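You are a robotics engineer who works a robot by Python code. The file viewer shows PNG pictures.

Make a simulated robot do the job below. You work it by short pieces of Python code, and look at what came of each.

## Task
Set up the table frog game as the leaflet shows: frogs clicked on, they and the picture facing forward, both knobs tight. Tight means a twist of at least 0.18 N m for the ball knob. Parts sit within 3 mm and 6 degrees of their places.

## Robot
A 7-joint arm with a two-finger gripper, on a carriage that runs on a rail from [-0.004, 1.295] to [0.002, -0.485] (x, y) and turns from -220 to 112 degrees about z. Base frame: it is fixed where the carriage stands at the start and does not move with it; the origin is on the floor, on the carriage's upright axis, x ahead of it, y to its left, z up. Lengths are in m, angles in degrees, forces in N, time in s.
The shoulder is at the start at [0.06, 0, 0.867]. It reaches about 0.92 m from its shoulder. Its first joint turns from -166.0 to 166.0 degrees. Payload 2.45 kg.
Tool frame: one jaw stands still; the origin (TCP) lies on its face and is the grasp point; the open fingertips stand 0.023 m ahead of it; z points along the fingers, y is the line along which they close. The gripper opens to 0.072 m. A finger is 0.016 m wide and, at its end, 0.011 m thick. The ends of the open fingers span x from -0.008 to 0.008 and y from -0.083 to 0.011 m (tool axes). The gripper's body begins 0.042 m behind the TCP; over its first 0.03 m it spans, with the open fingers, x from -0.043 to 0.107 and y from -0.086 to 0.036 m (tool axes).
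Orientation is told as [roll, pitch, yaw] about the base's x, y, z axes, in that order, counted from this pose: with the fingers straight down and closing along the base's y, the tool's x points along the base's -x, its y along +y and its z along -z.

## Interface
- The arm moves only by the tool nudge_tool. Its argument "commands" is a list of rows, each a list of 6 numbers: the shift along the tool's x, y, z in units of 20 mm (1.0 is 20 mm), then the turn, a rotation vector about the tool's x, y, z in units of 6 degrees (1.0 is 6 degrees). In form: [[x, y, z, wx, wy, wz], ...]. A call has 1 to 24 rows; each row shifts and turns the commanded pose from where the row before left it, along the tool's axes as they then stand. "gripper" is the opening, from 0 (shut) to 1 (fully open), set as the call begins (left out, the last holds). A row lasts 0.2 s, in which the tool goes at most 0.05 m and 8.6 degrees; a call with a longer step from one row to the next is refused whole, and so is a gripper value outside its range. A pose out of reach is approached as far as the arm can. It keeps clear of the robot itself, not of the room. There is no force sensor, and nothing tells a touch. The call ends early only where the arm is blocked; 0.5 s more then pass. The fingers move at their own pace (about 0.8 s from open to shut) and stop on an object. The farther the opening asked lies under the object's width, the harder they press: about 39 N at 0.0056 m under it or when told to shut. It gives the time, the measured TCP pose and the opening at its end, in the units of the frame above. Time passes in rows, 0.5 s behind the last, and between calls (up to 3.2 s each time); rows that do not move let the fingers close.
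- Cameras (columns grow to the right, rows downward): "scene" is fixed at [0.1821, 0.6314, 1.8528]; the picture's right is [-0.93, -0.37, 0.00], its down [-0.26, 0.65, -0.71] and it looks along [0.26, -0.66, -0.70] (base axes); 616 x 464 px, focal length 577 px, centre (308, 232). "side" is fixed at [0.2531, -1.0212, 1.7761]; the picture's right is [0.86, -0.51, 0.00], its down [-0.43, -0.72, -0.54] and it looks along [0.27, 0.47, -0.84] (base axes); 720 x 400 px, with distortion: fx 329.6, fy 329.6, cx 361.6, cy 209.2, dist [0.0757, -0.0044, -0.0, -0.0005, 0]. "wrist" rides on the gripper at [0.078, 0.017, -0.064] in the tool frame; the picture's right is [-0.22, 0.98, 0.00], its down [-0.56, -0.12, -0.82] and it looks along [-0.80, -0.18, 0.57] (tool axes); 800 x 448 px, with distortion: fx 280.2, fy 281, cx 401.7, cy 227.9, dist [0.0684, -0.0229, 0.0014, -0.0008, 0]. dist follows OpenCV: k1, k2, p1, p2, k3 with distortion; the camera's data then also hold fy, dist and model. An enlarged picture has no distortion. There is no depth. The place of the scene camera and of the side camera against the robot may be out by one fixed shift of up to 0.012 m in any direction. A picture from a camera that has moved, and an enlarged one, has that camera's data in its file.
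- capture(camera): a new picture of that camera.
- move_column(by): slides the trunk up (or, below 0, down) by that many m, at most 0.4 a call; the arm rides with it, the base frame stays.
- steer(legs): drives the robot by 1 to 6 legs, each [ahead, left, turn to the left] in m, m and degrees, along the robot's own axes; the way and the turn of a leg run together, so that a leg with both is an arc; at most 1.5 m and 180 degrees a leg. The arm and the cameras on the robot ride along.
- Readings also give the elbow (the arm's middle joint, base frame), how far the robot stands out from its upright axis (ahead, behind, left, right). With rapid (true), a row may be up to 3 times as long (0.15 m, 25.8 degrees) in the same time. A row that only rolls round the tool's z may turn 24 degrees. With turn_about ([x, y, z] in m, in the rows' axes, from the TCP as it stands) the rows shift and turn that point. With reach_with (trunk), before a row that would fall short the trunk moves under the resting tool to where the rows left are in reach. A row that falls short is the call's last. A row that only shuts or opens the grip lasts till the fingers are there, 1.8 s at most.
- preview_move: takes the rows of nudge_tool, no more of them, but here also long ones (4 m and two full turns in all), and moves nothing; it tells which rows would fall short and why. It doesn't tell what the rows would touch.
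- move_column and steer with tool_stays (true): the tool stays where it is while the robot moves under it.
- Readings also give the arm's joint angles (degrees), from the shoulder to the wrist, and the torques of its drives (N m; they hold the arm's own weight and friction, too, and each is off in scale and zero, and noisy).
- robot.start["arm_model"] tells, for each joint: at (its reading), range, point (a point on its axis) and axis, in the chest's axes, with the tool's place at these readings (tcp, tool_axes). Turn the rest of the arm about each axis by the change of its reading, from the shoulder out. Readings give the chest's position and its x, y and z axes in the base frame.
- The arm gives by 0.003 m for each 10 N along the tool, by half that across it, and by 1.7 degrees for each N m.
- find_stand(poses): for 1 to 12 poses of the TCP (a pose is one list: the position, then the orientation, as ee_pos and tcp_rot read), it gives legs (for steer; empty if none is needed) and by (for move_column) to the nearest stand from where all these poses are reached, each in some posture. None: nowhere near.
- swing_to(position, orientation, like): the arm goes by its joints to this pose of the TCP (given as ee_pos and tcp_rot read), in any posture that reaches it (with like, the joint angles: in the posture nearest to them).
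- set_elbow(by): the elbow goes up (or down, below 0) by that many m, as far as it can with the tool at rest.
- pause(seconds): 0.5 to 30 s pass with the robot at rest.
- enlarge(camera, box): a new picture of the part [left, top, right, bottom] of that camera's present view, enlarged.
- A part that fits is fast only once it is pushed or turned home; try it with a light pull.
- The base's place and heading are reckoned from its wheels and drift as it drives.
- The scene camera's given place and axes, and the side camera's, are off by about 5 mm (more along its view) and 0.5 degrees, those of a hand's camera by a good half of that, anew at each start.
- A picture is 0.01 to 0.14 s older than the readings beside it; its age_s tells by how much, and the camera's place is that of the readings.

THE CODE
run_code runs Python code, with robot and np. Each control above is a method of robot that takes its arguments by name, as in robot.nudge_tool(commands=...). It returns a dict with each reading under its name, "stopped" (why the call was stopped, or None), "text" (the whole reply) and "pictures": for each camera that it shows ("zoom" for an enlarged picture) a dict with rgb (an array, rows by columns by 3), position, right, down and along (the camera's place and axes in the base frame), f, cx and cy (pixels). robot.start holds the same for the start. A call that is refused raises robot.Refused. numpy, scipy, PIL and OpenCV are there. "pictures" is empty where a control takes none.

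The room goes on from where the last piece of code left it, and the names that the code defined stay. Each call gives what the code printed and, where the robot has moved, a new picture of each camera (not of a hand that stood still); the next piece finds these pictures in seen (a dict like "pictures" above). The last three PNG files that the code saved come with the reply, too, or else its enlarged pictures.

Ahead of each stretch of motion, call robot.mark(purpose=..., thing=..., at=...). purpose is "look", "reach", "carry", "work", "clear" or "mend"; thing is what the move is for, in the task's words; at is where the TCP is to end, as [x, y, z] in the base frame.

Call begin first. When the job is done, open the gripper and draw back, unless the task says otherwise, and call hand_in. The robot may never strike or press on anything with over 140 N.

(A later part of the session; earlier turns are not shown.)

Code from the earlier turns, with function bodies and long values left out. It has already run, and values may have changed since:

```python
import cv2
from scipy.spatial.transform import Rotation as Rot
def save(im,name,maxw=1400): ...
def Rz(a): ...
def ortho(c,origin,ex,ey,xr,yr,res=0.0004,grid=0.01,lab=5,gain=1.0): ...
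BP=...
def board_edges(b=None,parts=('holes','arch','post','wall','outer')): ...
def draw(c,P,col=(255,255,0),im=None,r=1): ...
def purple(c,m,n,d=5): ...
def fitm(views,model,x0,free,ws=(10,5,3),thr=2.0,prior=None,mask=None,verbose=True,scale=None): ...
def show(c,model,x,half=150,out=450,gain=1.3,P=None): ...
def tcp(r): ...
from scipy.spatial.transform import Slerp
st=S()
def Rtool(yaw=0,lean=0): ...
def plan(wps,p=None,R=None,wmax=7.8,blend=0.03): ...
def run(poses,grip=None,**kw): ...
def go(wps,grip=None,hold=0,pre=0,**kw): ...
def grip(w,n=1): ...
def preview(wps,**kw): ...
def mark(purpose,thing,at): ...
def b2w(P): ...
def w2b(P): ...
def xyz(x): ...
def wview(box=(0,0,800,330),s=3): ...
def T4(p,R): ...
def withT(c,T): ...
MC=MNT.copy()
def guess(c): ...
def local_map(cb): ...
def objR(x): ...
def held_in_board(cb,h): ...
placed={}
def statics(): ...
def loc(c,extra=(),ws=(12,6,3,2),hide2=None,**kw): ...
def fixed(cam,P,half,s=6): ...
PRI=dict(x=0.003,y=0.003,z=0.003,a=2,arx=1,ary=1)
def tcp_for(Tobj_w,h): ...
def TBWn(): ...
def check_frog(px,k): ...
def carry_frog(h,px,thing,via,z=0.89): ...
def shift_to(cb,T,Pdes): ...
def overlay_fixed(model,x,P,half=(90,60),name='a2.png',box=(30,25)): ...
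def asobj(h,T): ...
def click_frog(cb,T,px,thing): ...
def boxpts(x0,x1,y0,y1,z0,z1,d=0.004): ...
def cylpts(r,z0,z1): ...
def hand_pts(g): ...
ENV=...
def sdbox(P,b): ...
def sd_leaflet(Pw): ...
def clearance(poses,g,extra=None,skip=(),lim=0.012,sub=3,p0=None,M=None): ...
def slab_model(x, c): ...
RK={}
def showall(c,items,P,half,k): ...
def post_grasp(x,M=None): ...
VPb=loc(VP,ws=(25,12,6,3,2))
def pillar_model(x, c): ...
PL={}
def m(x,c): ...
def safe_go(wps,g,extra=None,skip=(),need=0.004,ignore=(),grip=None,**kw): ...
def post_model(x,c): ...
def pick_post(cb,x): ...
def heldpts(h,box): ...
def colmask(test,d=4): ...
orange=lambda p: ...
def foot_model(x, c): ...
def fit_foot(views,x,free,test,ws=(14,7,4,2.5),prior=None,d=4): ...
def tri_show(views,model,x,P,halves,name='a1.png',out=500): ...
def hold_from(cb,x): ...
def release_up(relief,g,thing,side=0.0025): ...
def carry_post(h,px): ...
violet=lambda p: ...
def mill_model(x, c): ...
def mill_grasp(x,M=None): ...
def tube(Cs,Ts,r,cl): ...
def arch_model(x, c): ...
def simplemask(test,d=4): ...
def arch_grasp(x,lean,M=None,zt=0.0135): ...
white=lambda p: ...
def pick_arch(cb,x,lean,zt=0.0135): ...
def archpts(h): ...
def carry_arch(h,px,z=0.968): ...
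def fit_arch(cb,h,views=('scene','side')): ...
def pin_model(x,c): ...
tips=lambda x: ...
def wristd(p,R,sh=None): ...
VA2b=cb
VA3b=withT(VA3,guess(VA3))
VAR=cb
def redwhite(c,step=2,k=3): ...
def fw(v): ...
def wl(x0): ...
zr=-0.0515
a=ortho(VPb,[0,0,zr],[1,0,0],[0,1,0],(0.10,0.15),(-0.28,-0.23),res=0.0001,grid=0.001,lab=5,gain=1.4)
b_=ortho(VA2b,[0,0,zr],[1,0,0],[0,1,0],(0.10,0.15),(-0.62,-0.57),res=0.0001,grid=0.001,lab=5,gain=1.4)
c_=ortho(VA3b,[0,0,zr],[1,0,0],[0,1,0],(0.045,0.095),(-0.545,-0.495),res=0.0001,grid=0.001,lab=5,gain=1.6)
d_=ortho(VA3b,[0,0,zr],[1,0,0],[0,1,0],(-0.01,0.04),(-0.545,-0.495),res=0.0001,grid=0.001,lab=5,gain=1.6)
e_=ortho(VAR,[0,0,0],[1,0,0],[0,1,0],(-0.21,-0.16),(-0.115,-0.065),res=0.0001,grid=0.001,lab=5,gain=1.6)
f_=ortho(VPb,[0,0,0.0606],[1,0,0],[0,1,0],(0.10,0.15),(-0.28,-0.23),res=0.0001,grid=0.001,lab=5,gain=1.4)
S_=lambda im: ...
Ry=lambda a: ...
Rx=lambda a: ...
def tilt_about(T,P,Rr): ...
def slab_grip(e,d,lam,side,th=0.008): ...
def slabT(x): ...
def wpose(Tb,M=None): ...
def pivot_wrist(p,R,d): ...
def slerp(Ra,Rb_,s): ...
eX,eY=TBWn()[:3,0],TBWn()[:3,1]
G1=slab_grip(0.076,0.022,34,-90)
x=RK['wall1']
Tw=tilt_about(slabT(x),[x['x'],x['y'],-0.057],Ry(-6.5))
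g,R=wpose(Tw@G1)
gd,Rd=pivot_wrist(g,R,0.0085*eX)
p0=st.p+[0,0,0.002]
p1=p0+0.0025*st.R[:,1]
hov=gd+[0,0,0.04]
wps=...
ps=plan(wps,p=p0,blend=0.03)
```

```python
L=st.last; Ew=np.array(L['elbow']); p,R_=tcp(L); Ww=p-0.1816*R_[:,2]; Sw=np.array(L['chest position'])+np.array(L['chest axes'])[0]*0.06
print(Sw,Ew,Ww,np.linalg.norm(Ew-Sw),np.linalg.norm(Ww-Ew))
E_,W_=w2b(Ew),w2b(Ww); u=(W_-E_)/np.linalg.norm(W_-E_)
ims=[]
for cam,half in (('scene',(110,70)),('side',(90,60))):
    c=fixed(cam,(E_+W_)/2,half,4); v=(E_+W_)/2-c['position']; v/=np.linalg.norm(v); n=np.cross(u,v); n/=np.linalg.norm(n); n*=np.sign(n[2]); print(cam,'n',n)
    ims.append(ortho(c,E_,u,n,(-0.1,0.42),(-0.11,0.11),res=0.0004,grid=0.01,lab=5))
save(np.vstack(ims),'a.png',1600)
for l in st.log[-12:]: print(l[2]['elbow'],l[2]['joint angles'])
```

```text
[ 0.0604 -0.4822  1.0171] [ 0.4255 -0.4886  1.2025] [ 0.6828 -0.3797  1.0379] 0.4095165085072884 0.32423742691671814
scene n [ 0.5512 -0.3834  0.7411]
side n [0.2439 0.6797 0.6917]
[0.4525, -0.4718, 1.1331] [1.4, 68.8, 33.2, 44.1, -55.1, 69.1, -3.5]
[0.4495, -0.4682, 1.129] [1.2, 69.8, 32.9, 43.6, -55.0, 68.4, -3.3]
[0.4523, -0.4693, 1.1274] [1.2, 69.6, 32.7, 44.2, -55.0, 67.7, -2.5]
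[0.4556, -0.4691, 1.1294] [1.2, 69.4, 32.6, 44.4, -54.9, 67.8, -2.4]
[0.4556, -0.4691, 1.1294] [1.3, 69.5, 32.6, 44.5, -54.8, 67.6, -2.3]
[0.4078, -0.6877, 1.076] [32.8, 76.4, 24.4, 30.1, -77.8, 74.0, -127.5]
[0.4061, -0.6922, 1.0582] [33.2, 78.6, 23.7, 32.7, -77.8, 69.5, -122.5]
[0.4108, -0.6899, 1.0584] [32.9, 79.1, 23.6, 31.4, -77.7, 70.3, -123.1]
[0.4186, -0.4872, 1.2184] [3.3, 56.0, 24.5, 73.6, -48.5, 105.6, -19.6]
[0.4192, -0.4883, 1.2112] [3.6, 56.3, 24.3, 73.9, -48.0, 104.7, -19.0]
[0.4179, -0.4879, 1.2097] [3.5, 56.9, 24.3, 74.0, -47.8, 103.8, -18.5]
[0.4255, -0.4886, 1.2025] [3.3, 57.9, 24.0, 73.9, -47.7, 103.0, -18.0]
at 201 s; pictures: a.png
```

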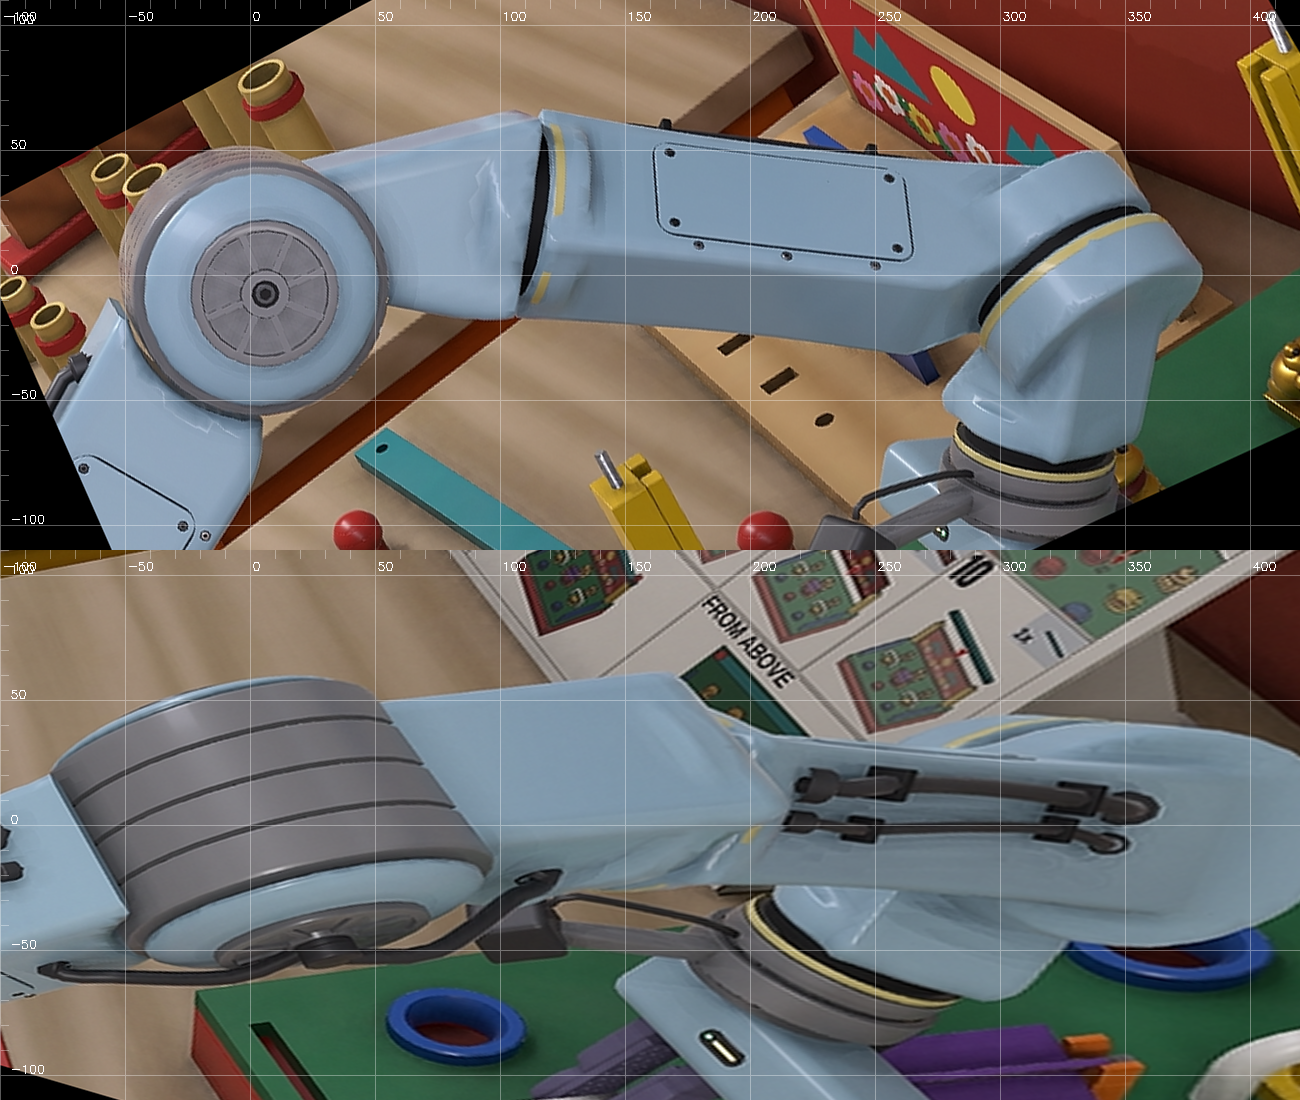

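```python
def shoulder(): return np.array(st.last['chest position'])+np.array(st.last['chest axes'])[0]*0.06
def arm_clear(poses,sh=None,sw=(5,38),lim=0.04,skip=()):
    sh=shoulder() if sh is None else np.asarray(sh); best={}; Mi=np.linalg.inv(TBWn())
    for i,(p,R) in enumerate(poses):
        W=p-0.1816*R[:,2]; D=min(np.linalg.norm(W-sh),0.7335); u=(W-sh)/np.linalg.norm(W-sh); a=(0.4077**2-0.3263**2+D*D)/(2*D); hh=np.sqrt(max(0,0.4077**2-a*a))
        up=np.array([0,0,1.])-u*u[2]; up/=np.linalg.norm(up); rt=np.cross(u,up)
        for s in sw:
            n=up*np.cos(np.radians(s))+rt*np.sin(np.radians(s)); E=sh+a*u+hh*n; f=(W-E)/np.linalg.norm(W-E); o=n-f*(n@f); o/=np.linalg.norm(o); K=E+0.105*f+0.025*o
            for nm,P,rr in (('elbow',E[None],0.064),('fore',np.vstack([np.linspace(E,K,8),np.linspace(K,W,20)]),0.044),('upper',np.linspace(sh,E,20),0.055)):
                Pb=P@Mi[:3,:3].T+Mi[:3,3]
                for en,b in ENV.items():
                    if en in skip: continue
                    d=sdbox(Pb,b).min()-rr
                    if d<lim and d<best.get((nm,en),(1,))[0]: best[(nm,en)]=(d,i+1)
                d=sd_leaflet(P).min()-rr
                if d<lim and d<best.get((nm,'leaflet'),(1,))[0]: best[(nm,'leaflet')]=(d,i+1)
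    print('arm:',', '.join('%s-%s %.0f@%d'%(k[0],k[1],v[0]*1000,v[1]) for k,v in sorted(best.items(),key=lambda kv:kv[1][0])) or 'all > %g mm'%(lim*1000),'| max wrist %.4f'%max(wristd(p,R,sh) for p,R in poses))
    return best
arm_clear(ps+[(gd,Rd),(g,R)])
```

```text
arm: fore-studR 11@22, elbow-studR 25@22, fore-pillarR 28@22, elbow-pillarR 34@22, upper-studR 34@22 | max wrist 0.7291
at 201 s; pictures: none, as the robot has not moved
```

```python
release_up(0.002,0.024,'arch')
mark('reach','side wall',g)
go(wps,blend=0.03); print(st.last['elbow'])
VW1=wview((0,0,800,330),3); VW1b=withT(VW1,guess(VW1)); cb=VW1b
im=cb['rgb'].copy(); c2=dict(cb,rgb=im)
for k in ('wall1','wall2'):
    o=slab_model(dict(RK[k],lx=0.008,ly=0.2),cb); c2['rgb']=draw(c2,o[0][o[2]],(0,255,255))
save(c2['rgb'],'a.png',1500)
```

```text
t=201.0 tcp [ 0.5844 -0.3924  0.8858] [0.4, 33.1, 8.1] err mm [-0.2  1.   0.1] deg [ 0.1 -0.   0.1] grip 0.0105 q [3.3, 57.8, 24.0, 73.9, -47.6, 103.0, -18.0] chest [0.0006, -0.4822, 1.0169] 
t=201.6 tcp [ 0.5858 -0.3936  0.8851] [0.4, 33.1, 8.1] err mm [ 1.2 -0.2 -0.6] deg [ 0.1 -0.   0.1] grip 0.0243 q [3.3, 57.9, 24.0, 74.0, -47.6, 102.8, -17.9] chest [0.0007, -0.4821, 1.0169] 
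t=206.2 tcp [ 0.8173 -0.6993  0.8594] [10.9, -33.6, -86.6] err mm [ 0.6  1.6 -0.1] deg [-0.3 -0.1  0.2] grip 0.0243 q [8.3, 78.0, -6.5, 28.8, -46.3, 67.1, 68.4] chest [0.0008, -0.4821, 1.0169] 
[0.4585, -0.543, 1.0635]
at 206 s; pictures: scene, wrist, side, a.png
```

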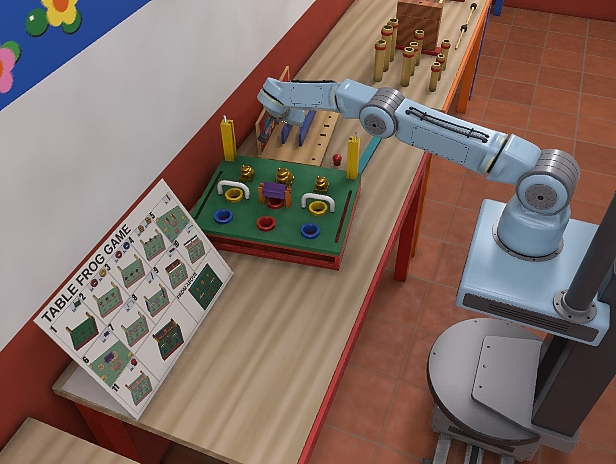

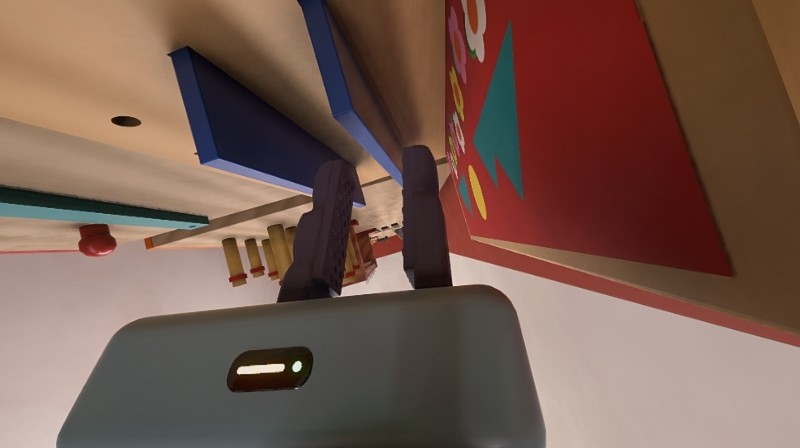

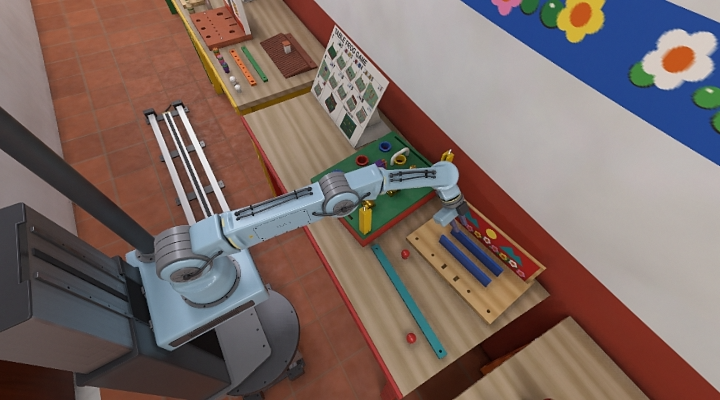

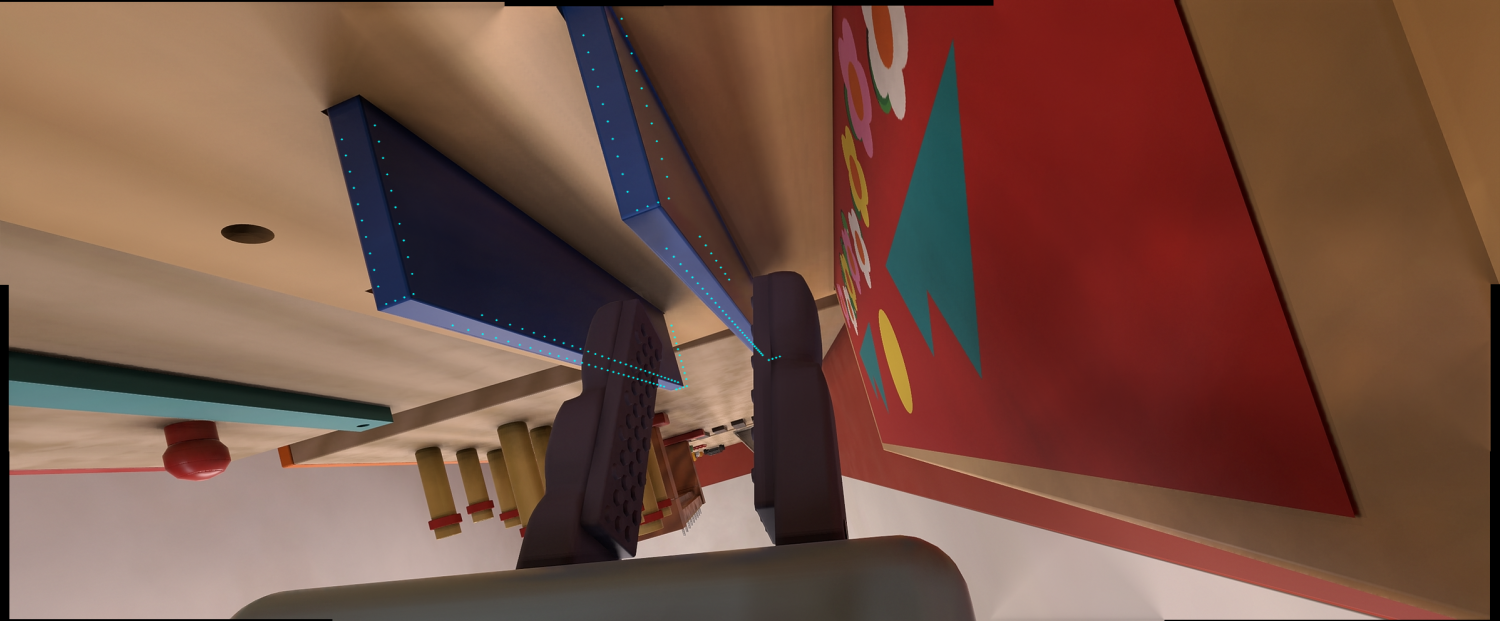

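```python
blue=lambda p:(p[:,2]>1.3*p[:,0])&(p[:,2]>1.15*p[:,1])
def bmask(c,m,n,k=4):
    im=c['rgb']; H,W=im.shape[:2]; res=[]
    for sg in (-1,1):
        q=np.clip((m+sg*k*n).astype(int),0,[W-1,H-1]); res.append(im[q[:,1],q[:,0]].astype(float))
    return (blue(res[0])|blue(res[1]))
def fitm2(views,model,x0,free,**kw):
    global purple
    old=purple; purple=lambda c,m,n:np.zeros(len(m),bool)
    try: return fitm(views,model,x0,free,**kw)
    finally: purple=old
def two_walls(x,c):
    L=[]
    for dx in (0,-0.0552):
        o=np.array([dx,0,0])@objR(x).T
        L.append(slab_model(dict(x,x=x['x']+o[0],y=x['y']+o[1],z=x['z']+o[2],n=(4,60,14)),c))
    return tuple(np.concatenate([l[i] for l in L]) for i in range(3))
x0=dict(RK['wall1'],lx=0.008,ly=0.2,hv=0.043,ary=0,a=-0.35)
xw=fitm2([cb],two_walls,x0,['x','y','z'],ws=(25,12,6),mask=bmask,prior=PRI)
xw=fitm2([cb],two_walls,xw,['x','y','z','a','arx','ary'],ws=(6,3),mask=bmask,prior=PRI)
print('grip point',objR(xw)@[0,0.08,0]+xyz(xw))
save(show(cb,two_walls,xw,(520,340),1400,P=[0.045,-0.33,-0.012]),'a.png',1500)
```

```text
x=66.15(0.02) y=-423.81(0.04) z=-7.60(0.03) | n [177] med 0.41 in 0.98
x=66.18(0.03) y=-423.92(0.03) z=-7.73(0.04) a=-0.32(0.02) arx=0.06(0.02) ary=0.16(0.02) | n [181] med 0.20 in 0.96
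grip point [ 0.0666 -0.3439 -0.0076]
at 206 s; pictures: a.png
```

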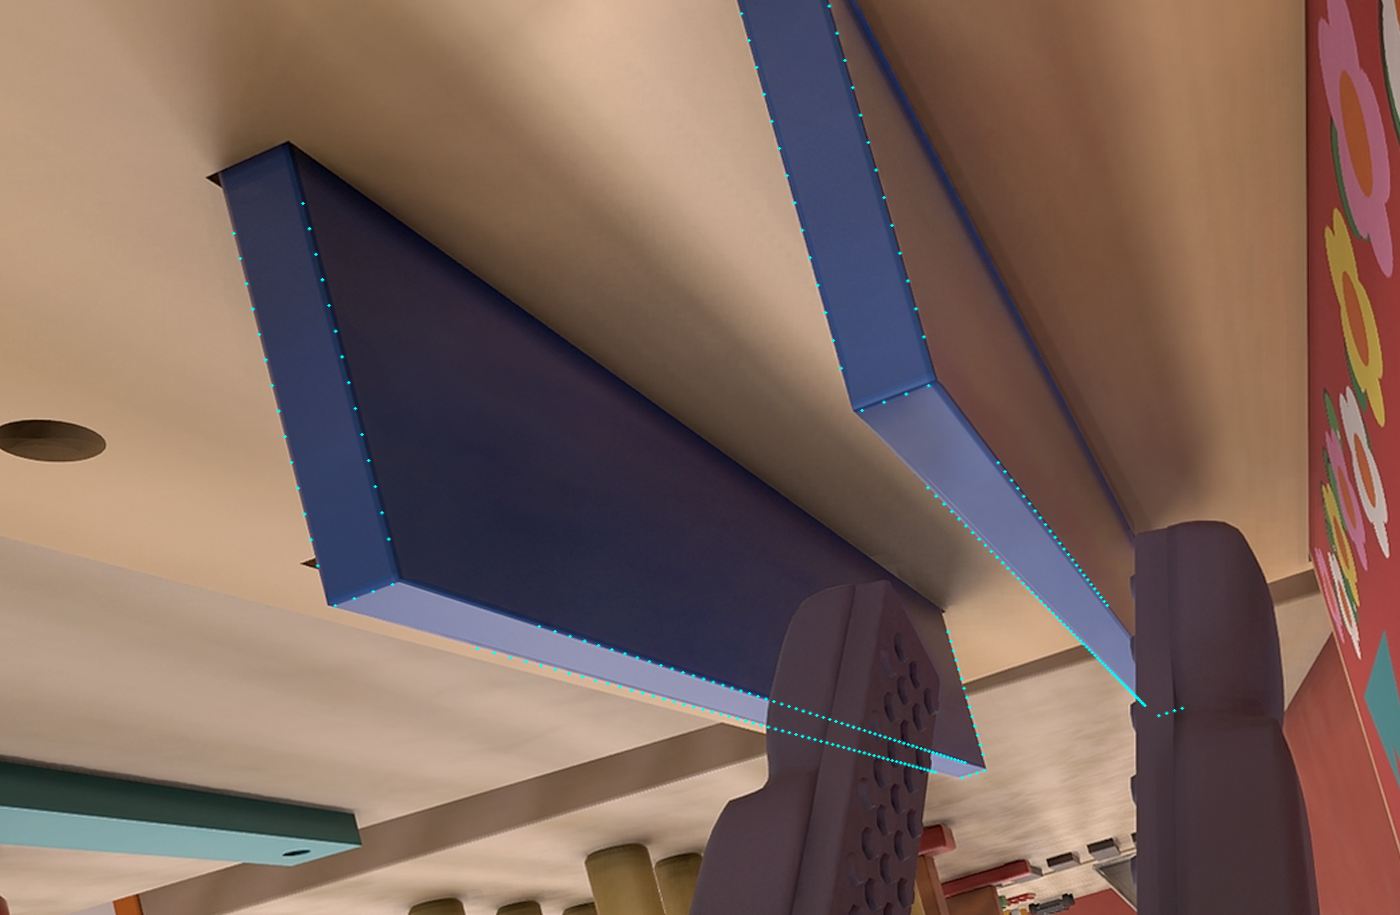

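```python
M=local_map(cb); tl=5.5
Tw=T4([0,0,0.0004],np.eye(3))@tilt_about(slabT(xw),[xw['x'],xw['y'],-0.057],Ry(-tl)); g,R=wpose(Tw@G1,M)
gd,Rd=pivot_wrist(g,R,0.0075*eX)
ENV['wall1']=(0.0622,0.071,-0.524,-0.324,-0.052,-0.0075)
wps=[(gd+[0,0,0.015],Rd,0.015),(gd,Rd,0.012),(g,R,0.006)]
ps=plan(wps,blend=0.003); arm_clear(ps); clearance(ps,0.024,skip=('wall1',)); preview(wps,blend=0.003)
mark('reach','side wall',g)
run(ps); grip(0.001)
VW1g=wview((0,0,800,330),3); ct=withT(VW1g,MC)
Th=np.linalg.inv(G1); h=asobj(dict(xw,n=(4,60,14)),Th)
save(show(ct,slab_model,h,(500,450),1000,P=Th[:3,:3]@[0,0.09,-0.01]+Th[:3,3]),'a.png',1500); print(st.last['joint torques'],st.last['elbow'])
```

```text
arm: fore-studR 12@5, elbow-studR 25@5, fore-pillarR 29@5, upper-studR 34@5, elbow-pillarR 34@5 | max wrist 0.7294
clearance: mov-wall2 8.8@5 | rows 5
5 rows: every row is in reach
t=207.7 tcp [ 0.807  -0.7058  0.8205] [6.6, -33.9, -85.4] err mm [1.7 0.6 0.4] deg [-0.4 -0.1 -0.1] grip 0.0243 q [8.4, 81.8, -7.7, 26.8, -46.5, 69.2, 67.7] chest [0.0008, -0.482, 1.0169] 
t=208.4 tcp [ 0.807  -0.7059  0.8202] [6.6, -33.9, -85.9] err mm [1.7 0.5 0.1] deg [-0.2 -0.1  0.3] grip 0.0081 q [8.4, 82.4, -7.9, 25.5, -46.6, 70.4, 67.4] chest [0.0008, -0.4821, 1.0168] 
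[0.04, -38.89, -1.05, -8.28, -0.88, -0.22, -0.13] [0.4626, -0.5463, 1.0287]
at 208 s; pictures: scene, wrist, side, a.png
```

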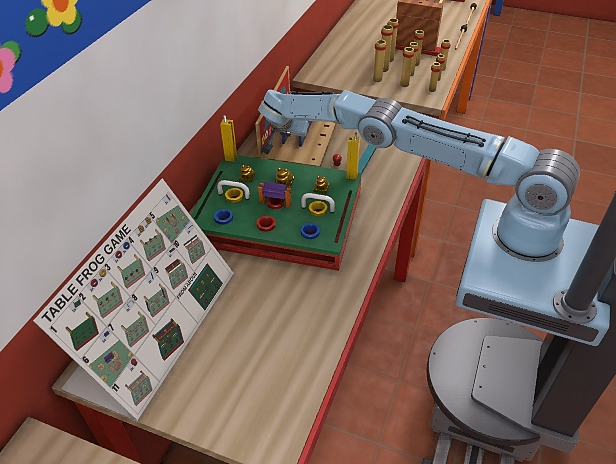

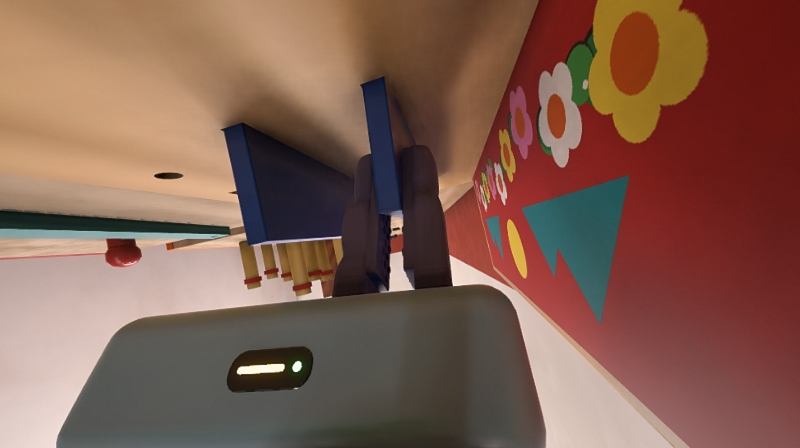

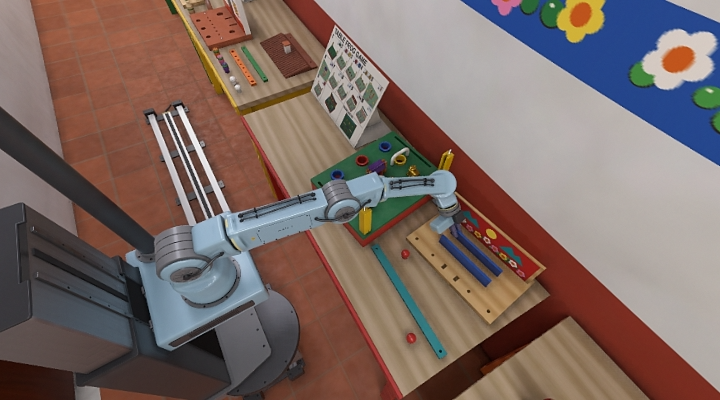

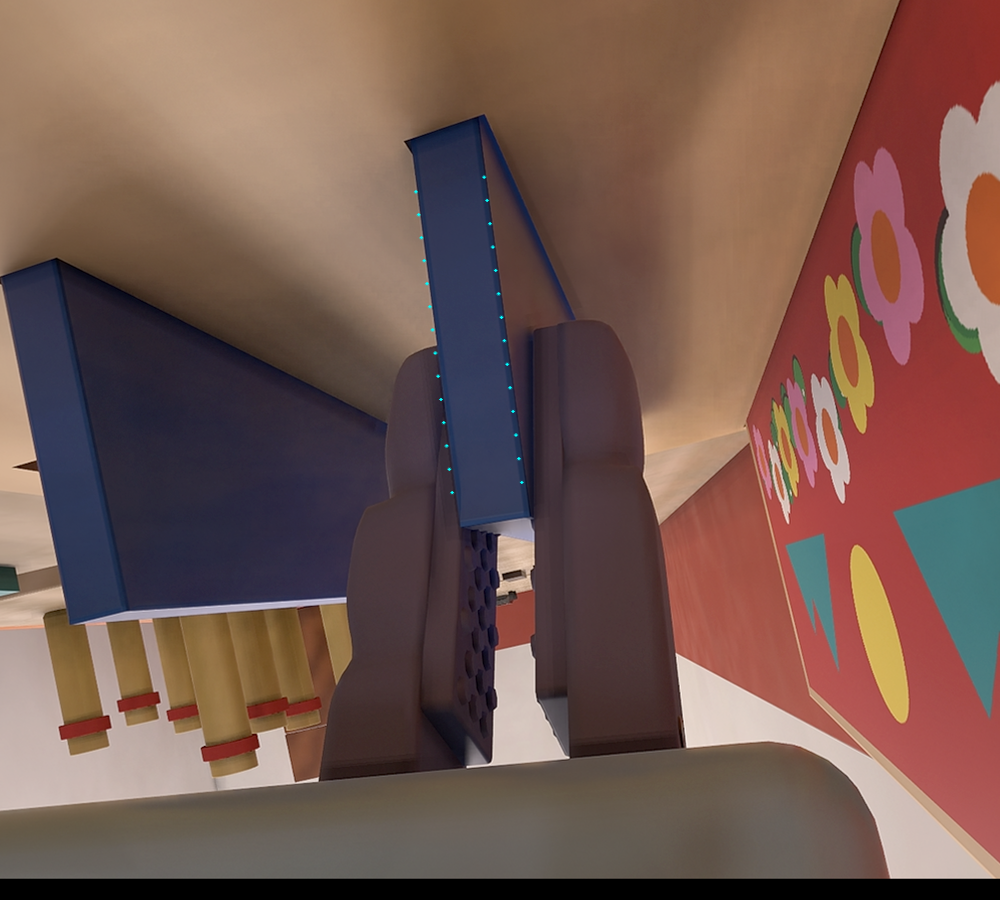

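```python
ENV.pop('wall1')
h=dict(h,hv=0.054,bot=True)
wallpts=lambda h:heldpts(h,(-.004,.004,-.1,.1,-.054,0))
upv=(st.R@objR(h))[:,2]
def objpose(h,P,Rr=np.eye(3)): return tcp_for(TBWn()@T4(P,Rr),h)
t,R=objpose(h,[-0.184,0.005,0.040]); mark('carry','side wall',t)
a1=objpose(h,[0.035,-0.40,0.10],Ry(-3)); a2=objpose(h,[0.0,-0.26,0.145]); a3=objpose(h,[-0.07,-0.02,0.145]); a4=objpose(h,[-0.184,0.005,0.125]); a5=objpose(h,[-0.184,0.005,0.054+0.008])
wps=[(st.p+0.018*upv,None,0.008,0.002),a1,a2,a3,a4,a5+(0.025,)]
ps=plan(wps,blend=0.04); clearance(ps,0.008,wallpts(h),lim=0.02); arm_clear(ps); preview(wps,blend=0.04)
```

```text
clearance: held-rack -7.9@1, held-board 8.0@20, held-table 10.6@1, held-archR 15.1@18, mov-rack 18.5@1 | rows 20
arm: fore-studR 16@1, elbow-studR 28@1, fore-pillarR 33@1, upper-studR 37@1, elbow-pillarR 37@1 | max wrist 0.7289
20 rows: every row is in reach
at 208 s; pictures: scene, wrist, side
```

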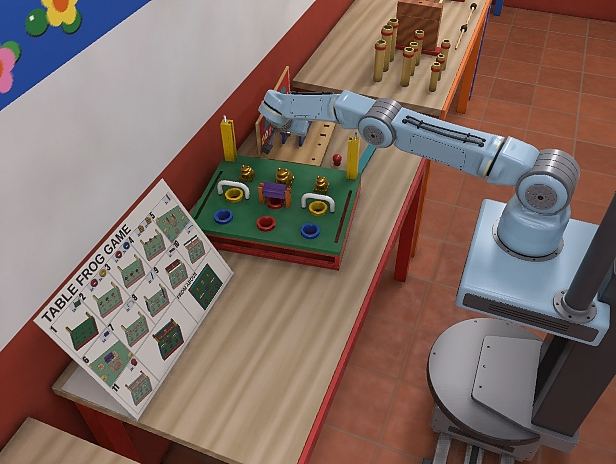

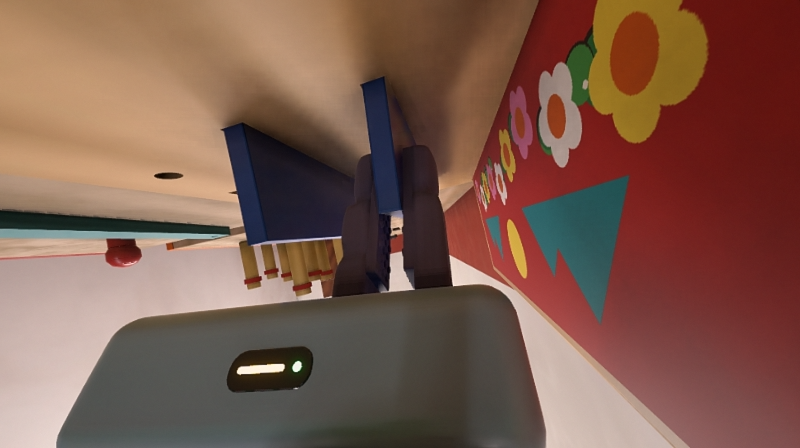

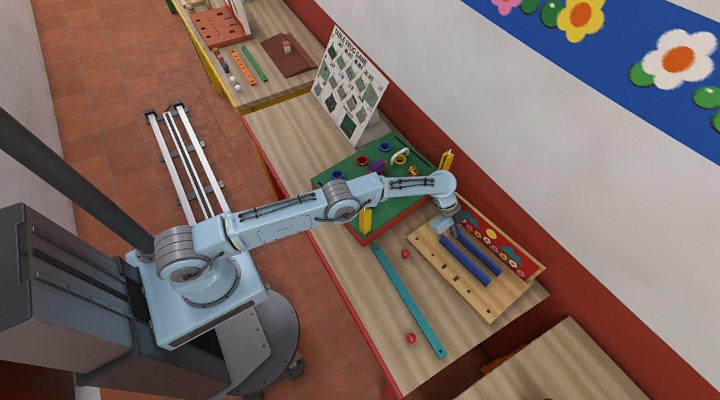

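```python
go([(st.p+0.018*upv,None,0.008)]); print(st.last['joint torques'])
c=wview((0,0,800,330),3); cb=withT(c,guess(c)); VW1l=cb
T=held_in_board(cb,h); xh=asobj(h,T)
cs=[fixed(v,T[:3,3]+[0,0,-0.025],hf,5) for v,hf in (('scene',(40,40)),('side',(45,40)))]
save(np.hstack([cv2.resize(show(c,slab_model,xh,hf,600,P=P),(600,600)) for c,hf,P in zip([cb]+cs,(450,190,190),(T[:3,:3]@[0,0.1,-0.025]+T[:3,3],T[:3,3]+[0,0,-0.025],T[:3,3]+[0,0,-0.025]))]),'a.png',1800)
```

```text
t=209.6 tcp [ 0.806  -0.7054  0.8378] [6.7, -33.8, -86.0] err mm [ 2.3  1.2 -0.2] deg [-0.2 -0.1  0.4] grip 0.0081 q [8.3, 79.9, -7.9, 27.9, -46.4, 70.3, 67.1] chest [0.0008, -0.4821, 1.0168] 
[-0.19, -38.06, -1.12, -8.75, -0.93, -0.22, -0.11]
at 210 s; pictures: scene, wrist, side, a.png
```

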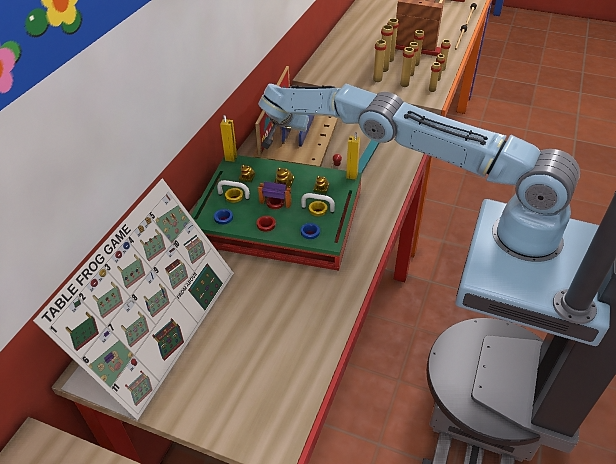

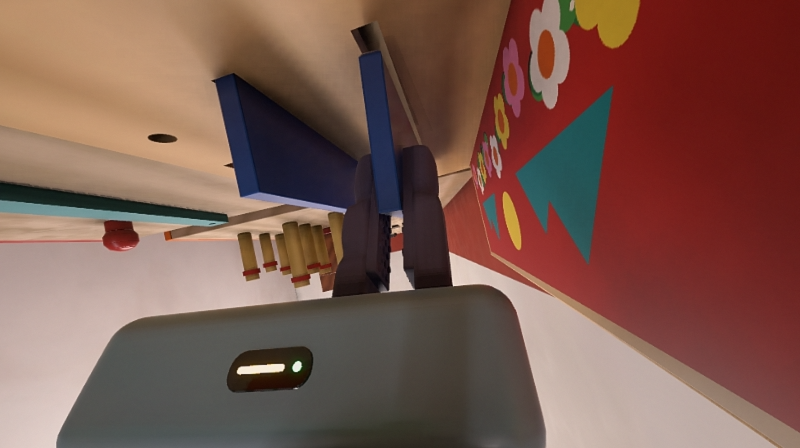

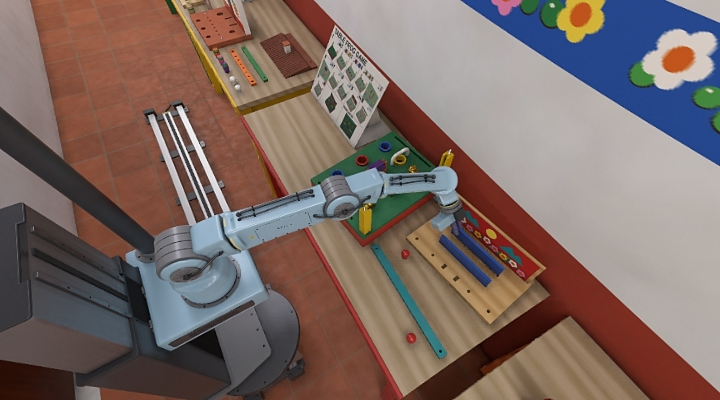

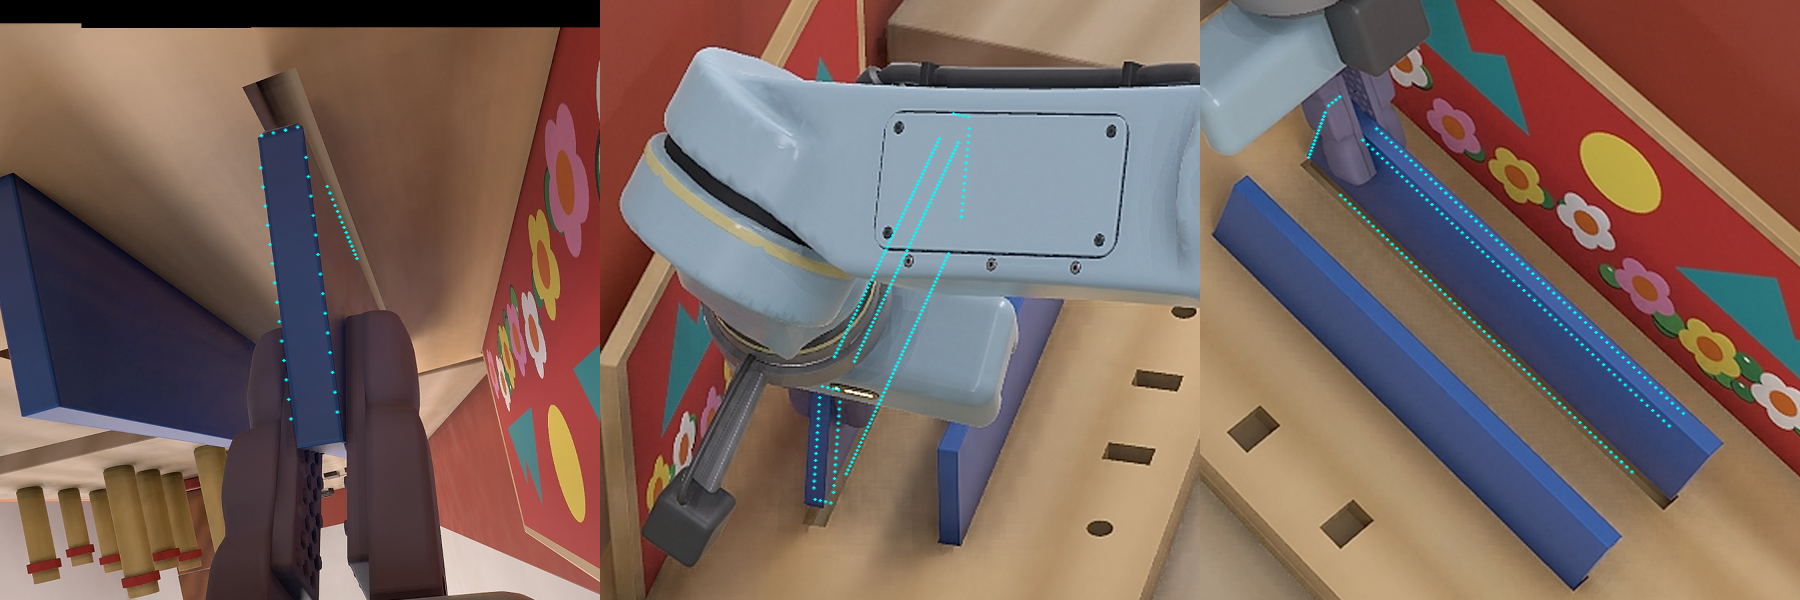

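```python
go(wps[1:],blend=0.04)
c=wview((0,0,800,330),3); cb=withT(c,guess(c)); 
T=held_in_board(cb,h); xh=asobj(h,T); print(T[:3,3])
cs=[fixed(v,T[:3,3]+[0,0,-0.025],hf,6) for v,hf in (('scene',(40,55)),('side',(45,45)))]
save(np.hstack([cv2.resize(show(c,slab_model,xh,hf,800,P=P),(800,800)) for c,hf,P in zip(cs,(300,270),(T[:3,3]+[0,0,-0.025],T[:3,3]+[0,0,-0.025]))]),'a.png',1800)
```

```text
t=213.8 tcp [ 0.5013 -0.3165  0.8853] [0.3, -34.1, -81.6] err mm [ 0.5 -0.6 -2.8] deg [-0.3 -0.1 -0.1] grip 0.0081 q [-36.1, 41.9, -5.4, 106.6, -52.3, 61.0, 124.3] chest [0.0012, -0.4813, 1.0146] 
[-0.1824  0.0056  0.0604]
at 214 s; pictures: scene, wrist, side, a.png
```

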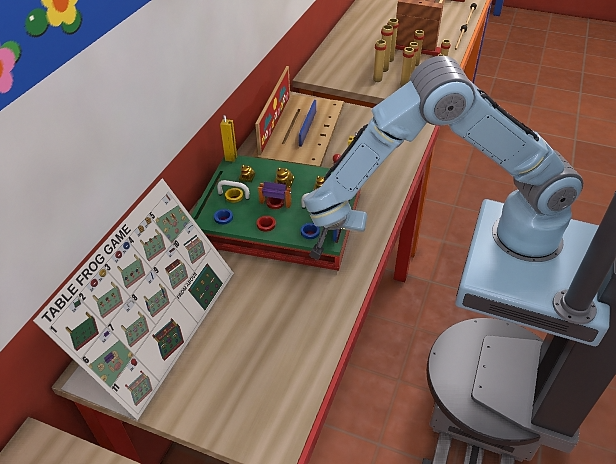

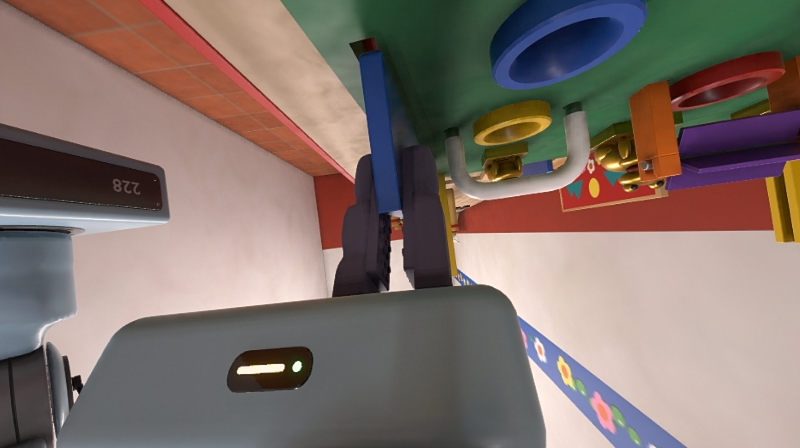

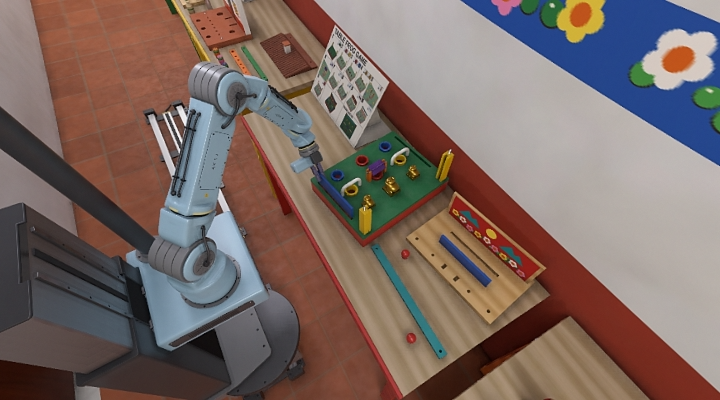

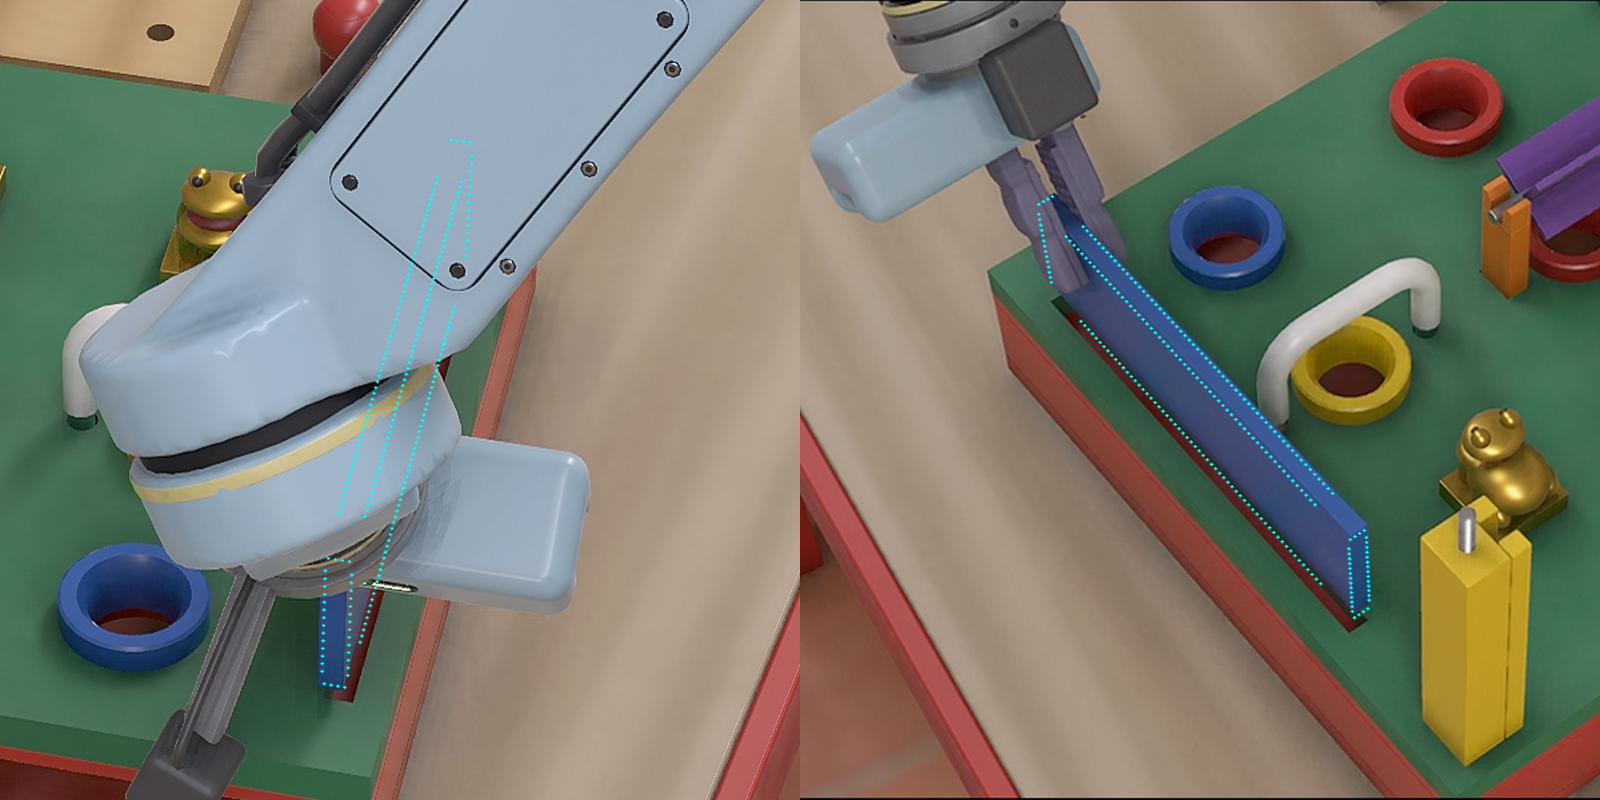

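```python
print(placed); print(PL); print(BP)
cb=loc(c,extra=statics() if callable(statics) else (),ws=(20,10,5,3,2))
PT=board_edges(); save(draw(dict(cb,rgb=cb['rgb'].copy()),PT[0][((PT[0]-cb['position'])@cb['along'])>0.03],(0,255,255))[:700,700:],'a.png',1700)
```

```text
{'ringR1': {'ri': 0.01787, 'rt': 0.02284, 'ro': 0.0239, 'hf': 0.01, 'h': 0.021, 'rb': 0.0149, 'rs': 0.0181, 'x': 0, 'y': 0, 'z': 0.01}, 'ringY2': {'ri': 0.01787, 'rt': 0.02284, 'ro': 0.0239, 'hf': 0.01, 'h': 0.021, 'rb': 0.0149, 'rs': 0.0181, 'x': 0.115, 'y': 0, 'z': 0.01}, 'ringY1': {'ri': 0.01787, 'rt': 0.02284, 'ro': 0.0239, 'hf': 0.01, 'h': 0.021, 'rb': 0.0149, 'rs': 0.0181, 'x': -0.115, 'y': 0, 'z': 0.01}, 'ringR2': {'ri': 0.01787, 'rt': 0.02284, 'ro': 0.0239, 'hf': 0.01, 'h': 0.021, 'rb': 0.0149, 'rs': 0.0181, 'x': 0, 'y': 0.085, 'z': 0.01}, 'ringB1': {'ri': 0.01787, 'rt': 0.02284, 'ro': 0.0239, 'hf': 0.01, 'h': 0.021, 'rb': 0.0149, 'rs': 0.0181, 'x': 0.115, 'y': 0.085, 'z': 0.01}, 'ringB2': {'ri': 0.01787, 'rt': 0.02284, 'ro': 0.0239, 'hf': 0.01, 'h': 0.021, 'rb': 0.0149, 'rs': 0.0181, 'x': -0.115, 'y': 0.085, 'z': 0.01}, 'frog1': {'x': 0.10474146311443794, 'y': -0.08458348877500513, 'z': 3.0641826004438994e-05, 'a': 90.31061981110226, 'l': 0.03575, 'w': 0.03575, 'h': 0.0102}, 'frog2': {'x': 1.3903789142159219e-05, 'y': -0.08473734236287418, 'z': -0.00047490721945982184, 'a': 90.60310785613599, 'l': 0.04655, 'w': 0.04655, 'h': 0.0102}, 'frog3': {'x': -0.10499482238894906, 'y': -0.08428457030740796, 'z': -0.000354128744187655, 'a': 89.73899304354111, 'l': 0.03575, 'w': 0.03575, 'h': 0.0102}}
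{-1: {'s': -1, 'xi': 0.1623198628002399, 'xg': 0.17136542816246667, 'xo': 0.1898667216783469, 'yc': -0.15480118772831936, 'hw': 0.012672551138845531, 'gw': 0.0048337423937408865, 'H': 0.12460353801443147}, 1: {'s': 1, 'xi': 0.16230000776919523, 'xg': 0.17070457114299942, 'xo': 0.18948814692331215, 'yc': -0.15507341007156303, 'hw': 0.012848850494010867, 'gw': 0.004766574824642396, 'H': 0.12477642130284396}}
{'hx': 0.115, 'hy': 0.085, 'hr': 0.0198, 'ax': 0.038, 'ar': 0.0049, 'px': 0.036, 'pw': 0.0054, 'pl': 0.0094, 'wx': 0.184, 'ww': 0.0045, 'wy0': -0.0955, 'wy1': 0.1055, 'ox': 0.2, 'oy0': -0.175, 'oy1': 0.135}
locate d mm [-0.49 -0.25 -1.33] deg [0.05 0.34 0.39] sd [0.02 0.03 0.03] n [45, 87, 0, 95, 0, 0, 81] med 0.18 in 0.93
at 214 s; pictures: a.png
```

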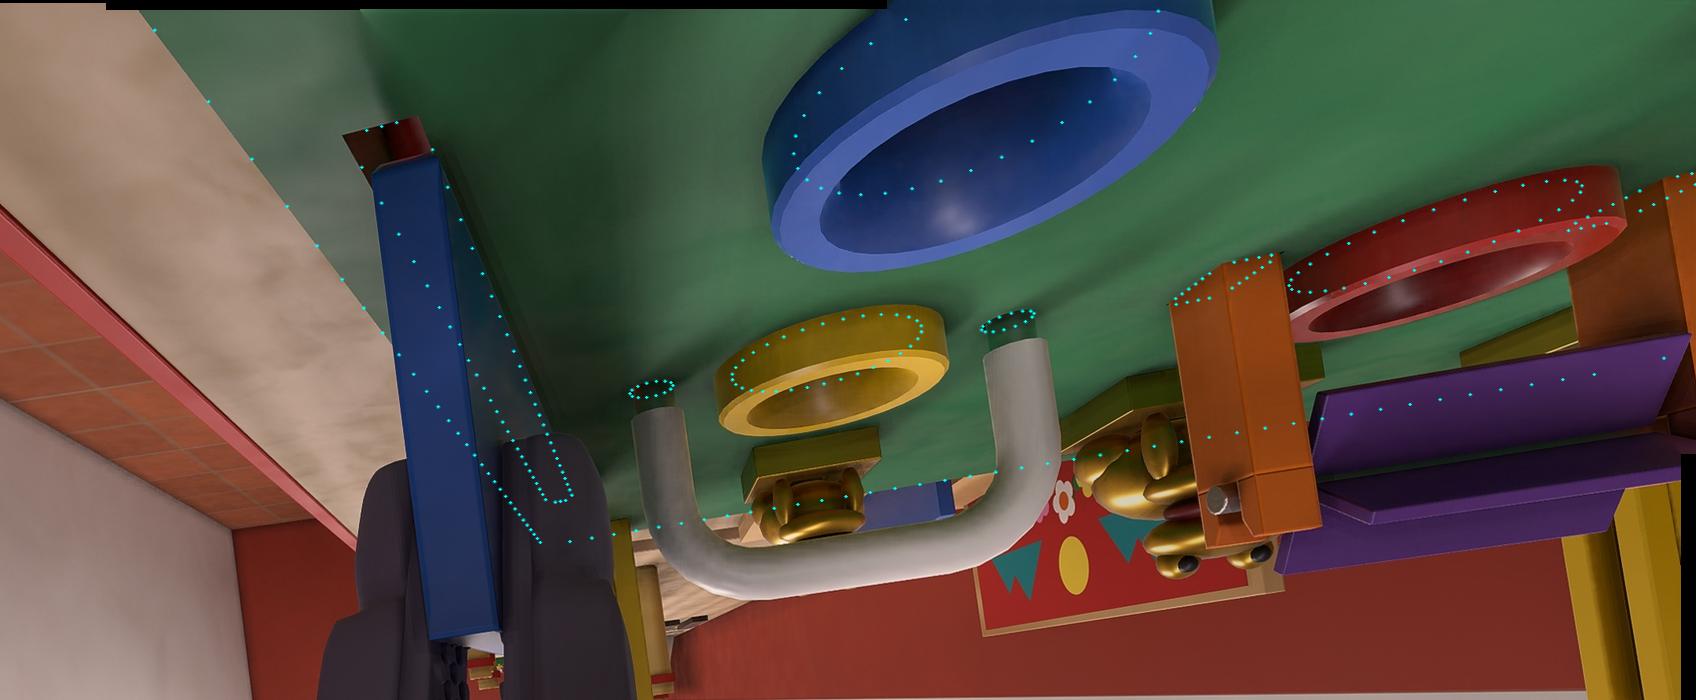

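```python
def armcol(p): return (p[:,2]>p[:,0]*1.03)&(p[:,1]>p[:,0])&(p[:,2]<p[:,0]*1.45)&(p[:,2]>p[:,1]*0.98)
def fingcol(p): return (p[:,2]>1.08*p[:,1])&(p[:,0]>0.98*p[:,1])&(p[:,2]>0.8*p[:,0])&(p[:,1]>0.6*p[:,2])
blue2=lambda p:(p[:,2]>1.5*p[:,0])&(p[:,2]>1.15*p[:,1])
def wmask(c,m,n,k=4):
    im=c['rgb']; H,W=im.shape[:2]; res=[]
    for sg in (-1,1):
        q=np.clip((m+sg*k*n).astype(int),0,[W-1,H-1]); res.append(im[q[:,1],q[:,0]].astype(float))
    bad=fingcol(res[0])|fingcol(res[1])
    if c['f']>1500: bad|=armcol(res[0])|armcol(res[1])
    return (blue2(res[0])|blue2(res[1]))&~bad
def ends(x,L=0.1,H=0.054): return (np.array([[0,L,-H],[0,-L,-H]])@objR(x).T+xyz(x))*1000
def fit_wall(cb,h,views=(('scene',(40,55)),('side',(45,45))),zmin=0.0005,free=('x','y','z','a','arx','ary'),name='a.png',pri=None):
    T=held_in_board(cb,h); P=T[:3,3]+[0,0,-0.025]; cs=[fixed(v,P,hf,6) for v,hf in views]
    x=dict(asobj(h,T),n=(6,50,24))
    def mdl(x,c):
        o=slab_model(x,c); return o[0],o[1],o[2]&(o[0][:,2]>zmin)
    x=fitm2([cb]+cs,mdl,x,list(free),ws=(12,6,4,2.5),mask=wmask,prior=pri or PRI)
    R=objR(x); print('euler',Rot.from_matrix(R).as_euler('xyz',degrees=True).round(2),'bottom ends',ends(x).round(2).tolist())
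    save(np.hstack([cv2.resize(show(c,mdl,x,hf,600,P=Q),(600,600)) for c,hf,Q in zip([cb]+cs,(380,270,250),(R@[0,0.1,-0.03]+xyz(x),P,P))]),name,1800)
    return x,cs
x,cs=fit_wall(cb,h)
```

```text
x=-181.00(0.02) y=7.13(0.03) z=60.19(0.04) a=0.02(0.01) arx=0.34(0.04) ary=0.04(0.03) | n [47, 40, 200] med 0.17 in 0.99
euler [ 0.07 -0.43  0.52] bottom ends [[-181.51, 107.2, 6.32], [-179.69, -92.79, 6.06]]
at 214 s; pictures: a.png
```

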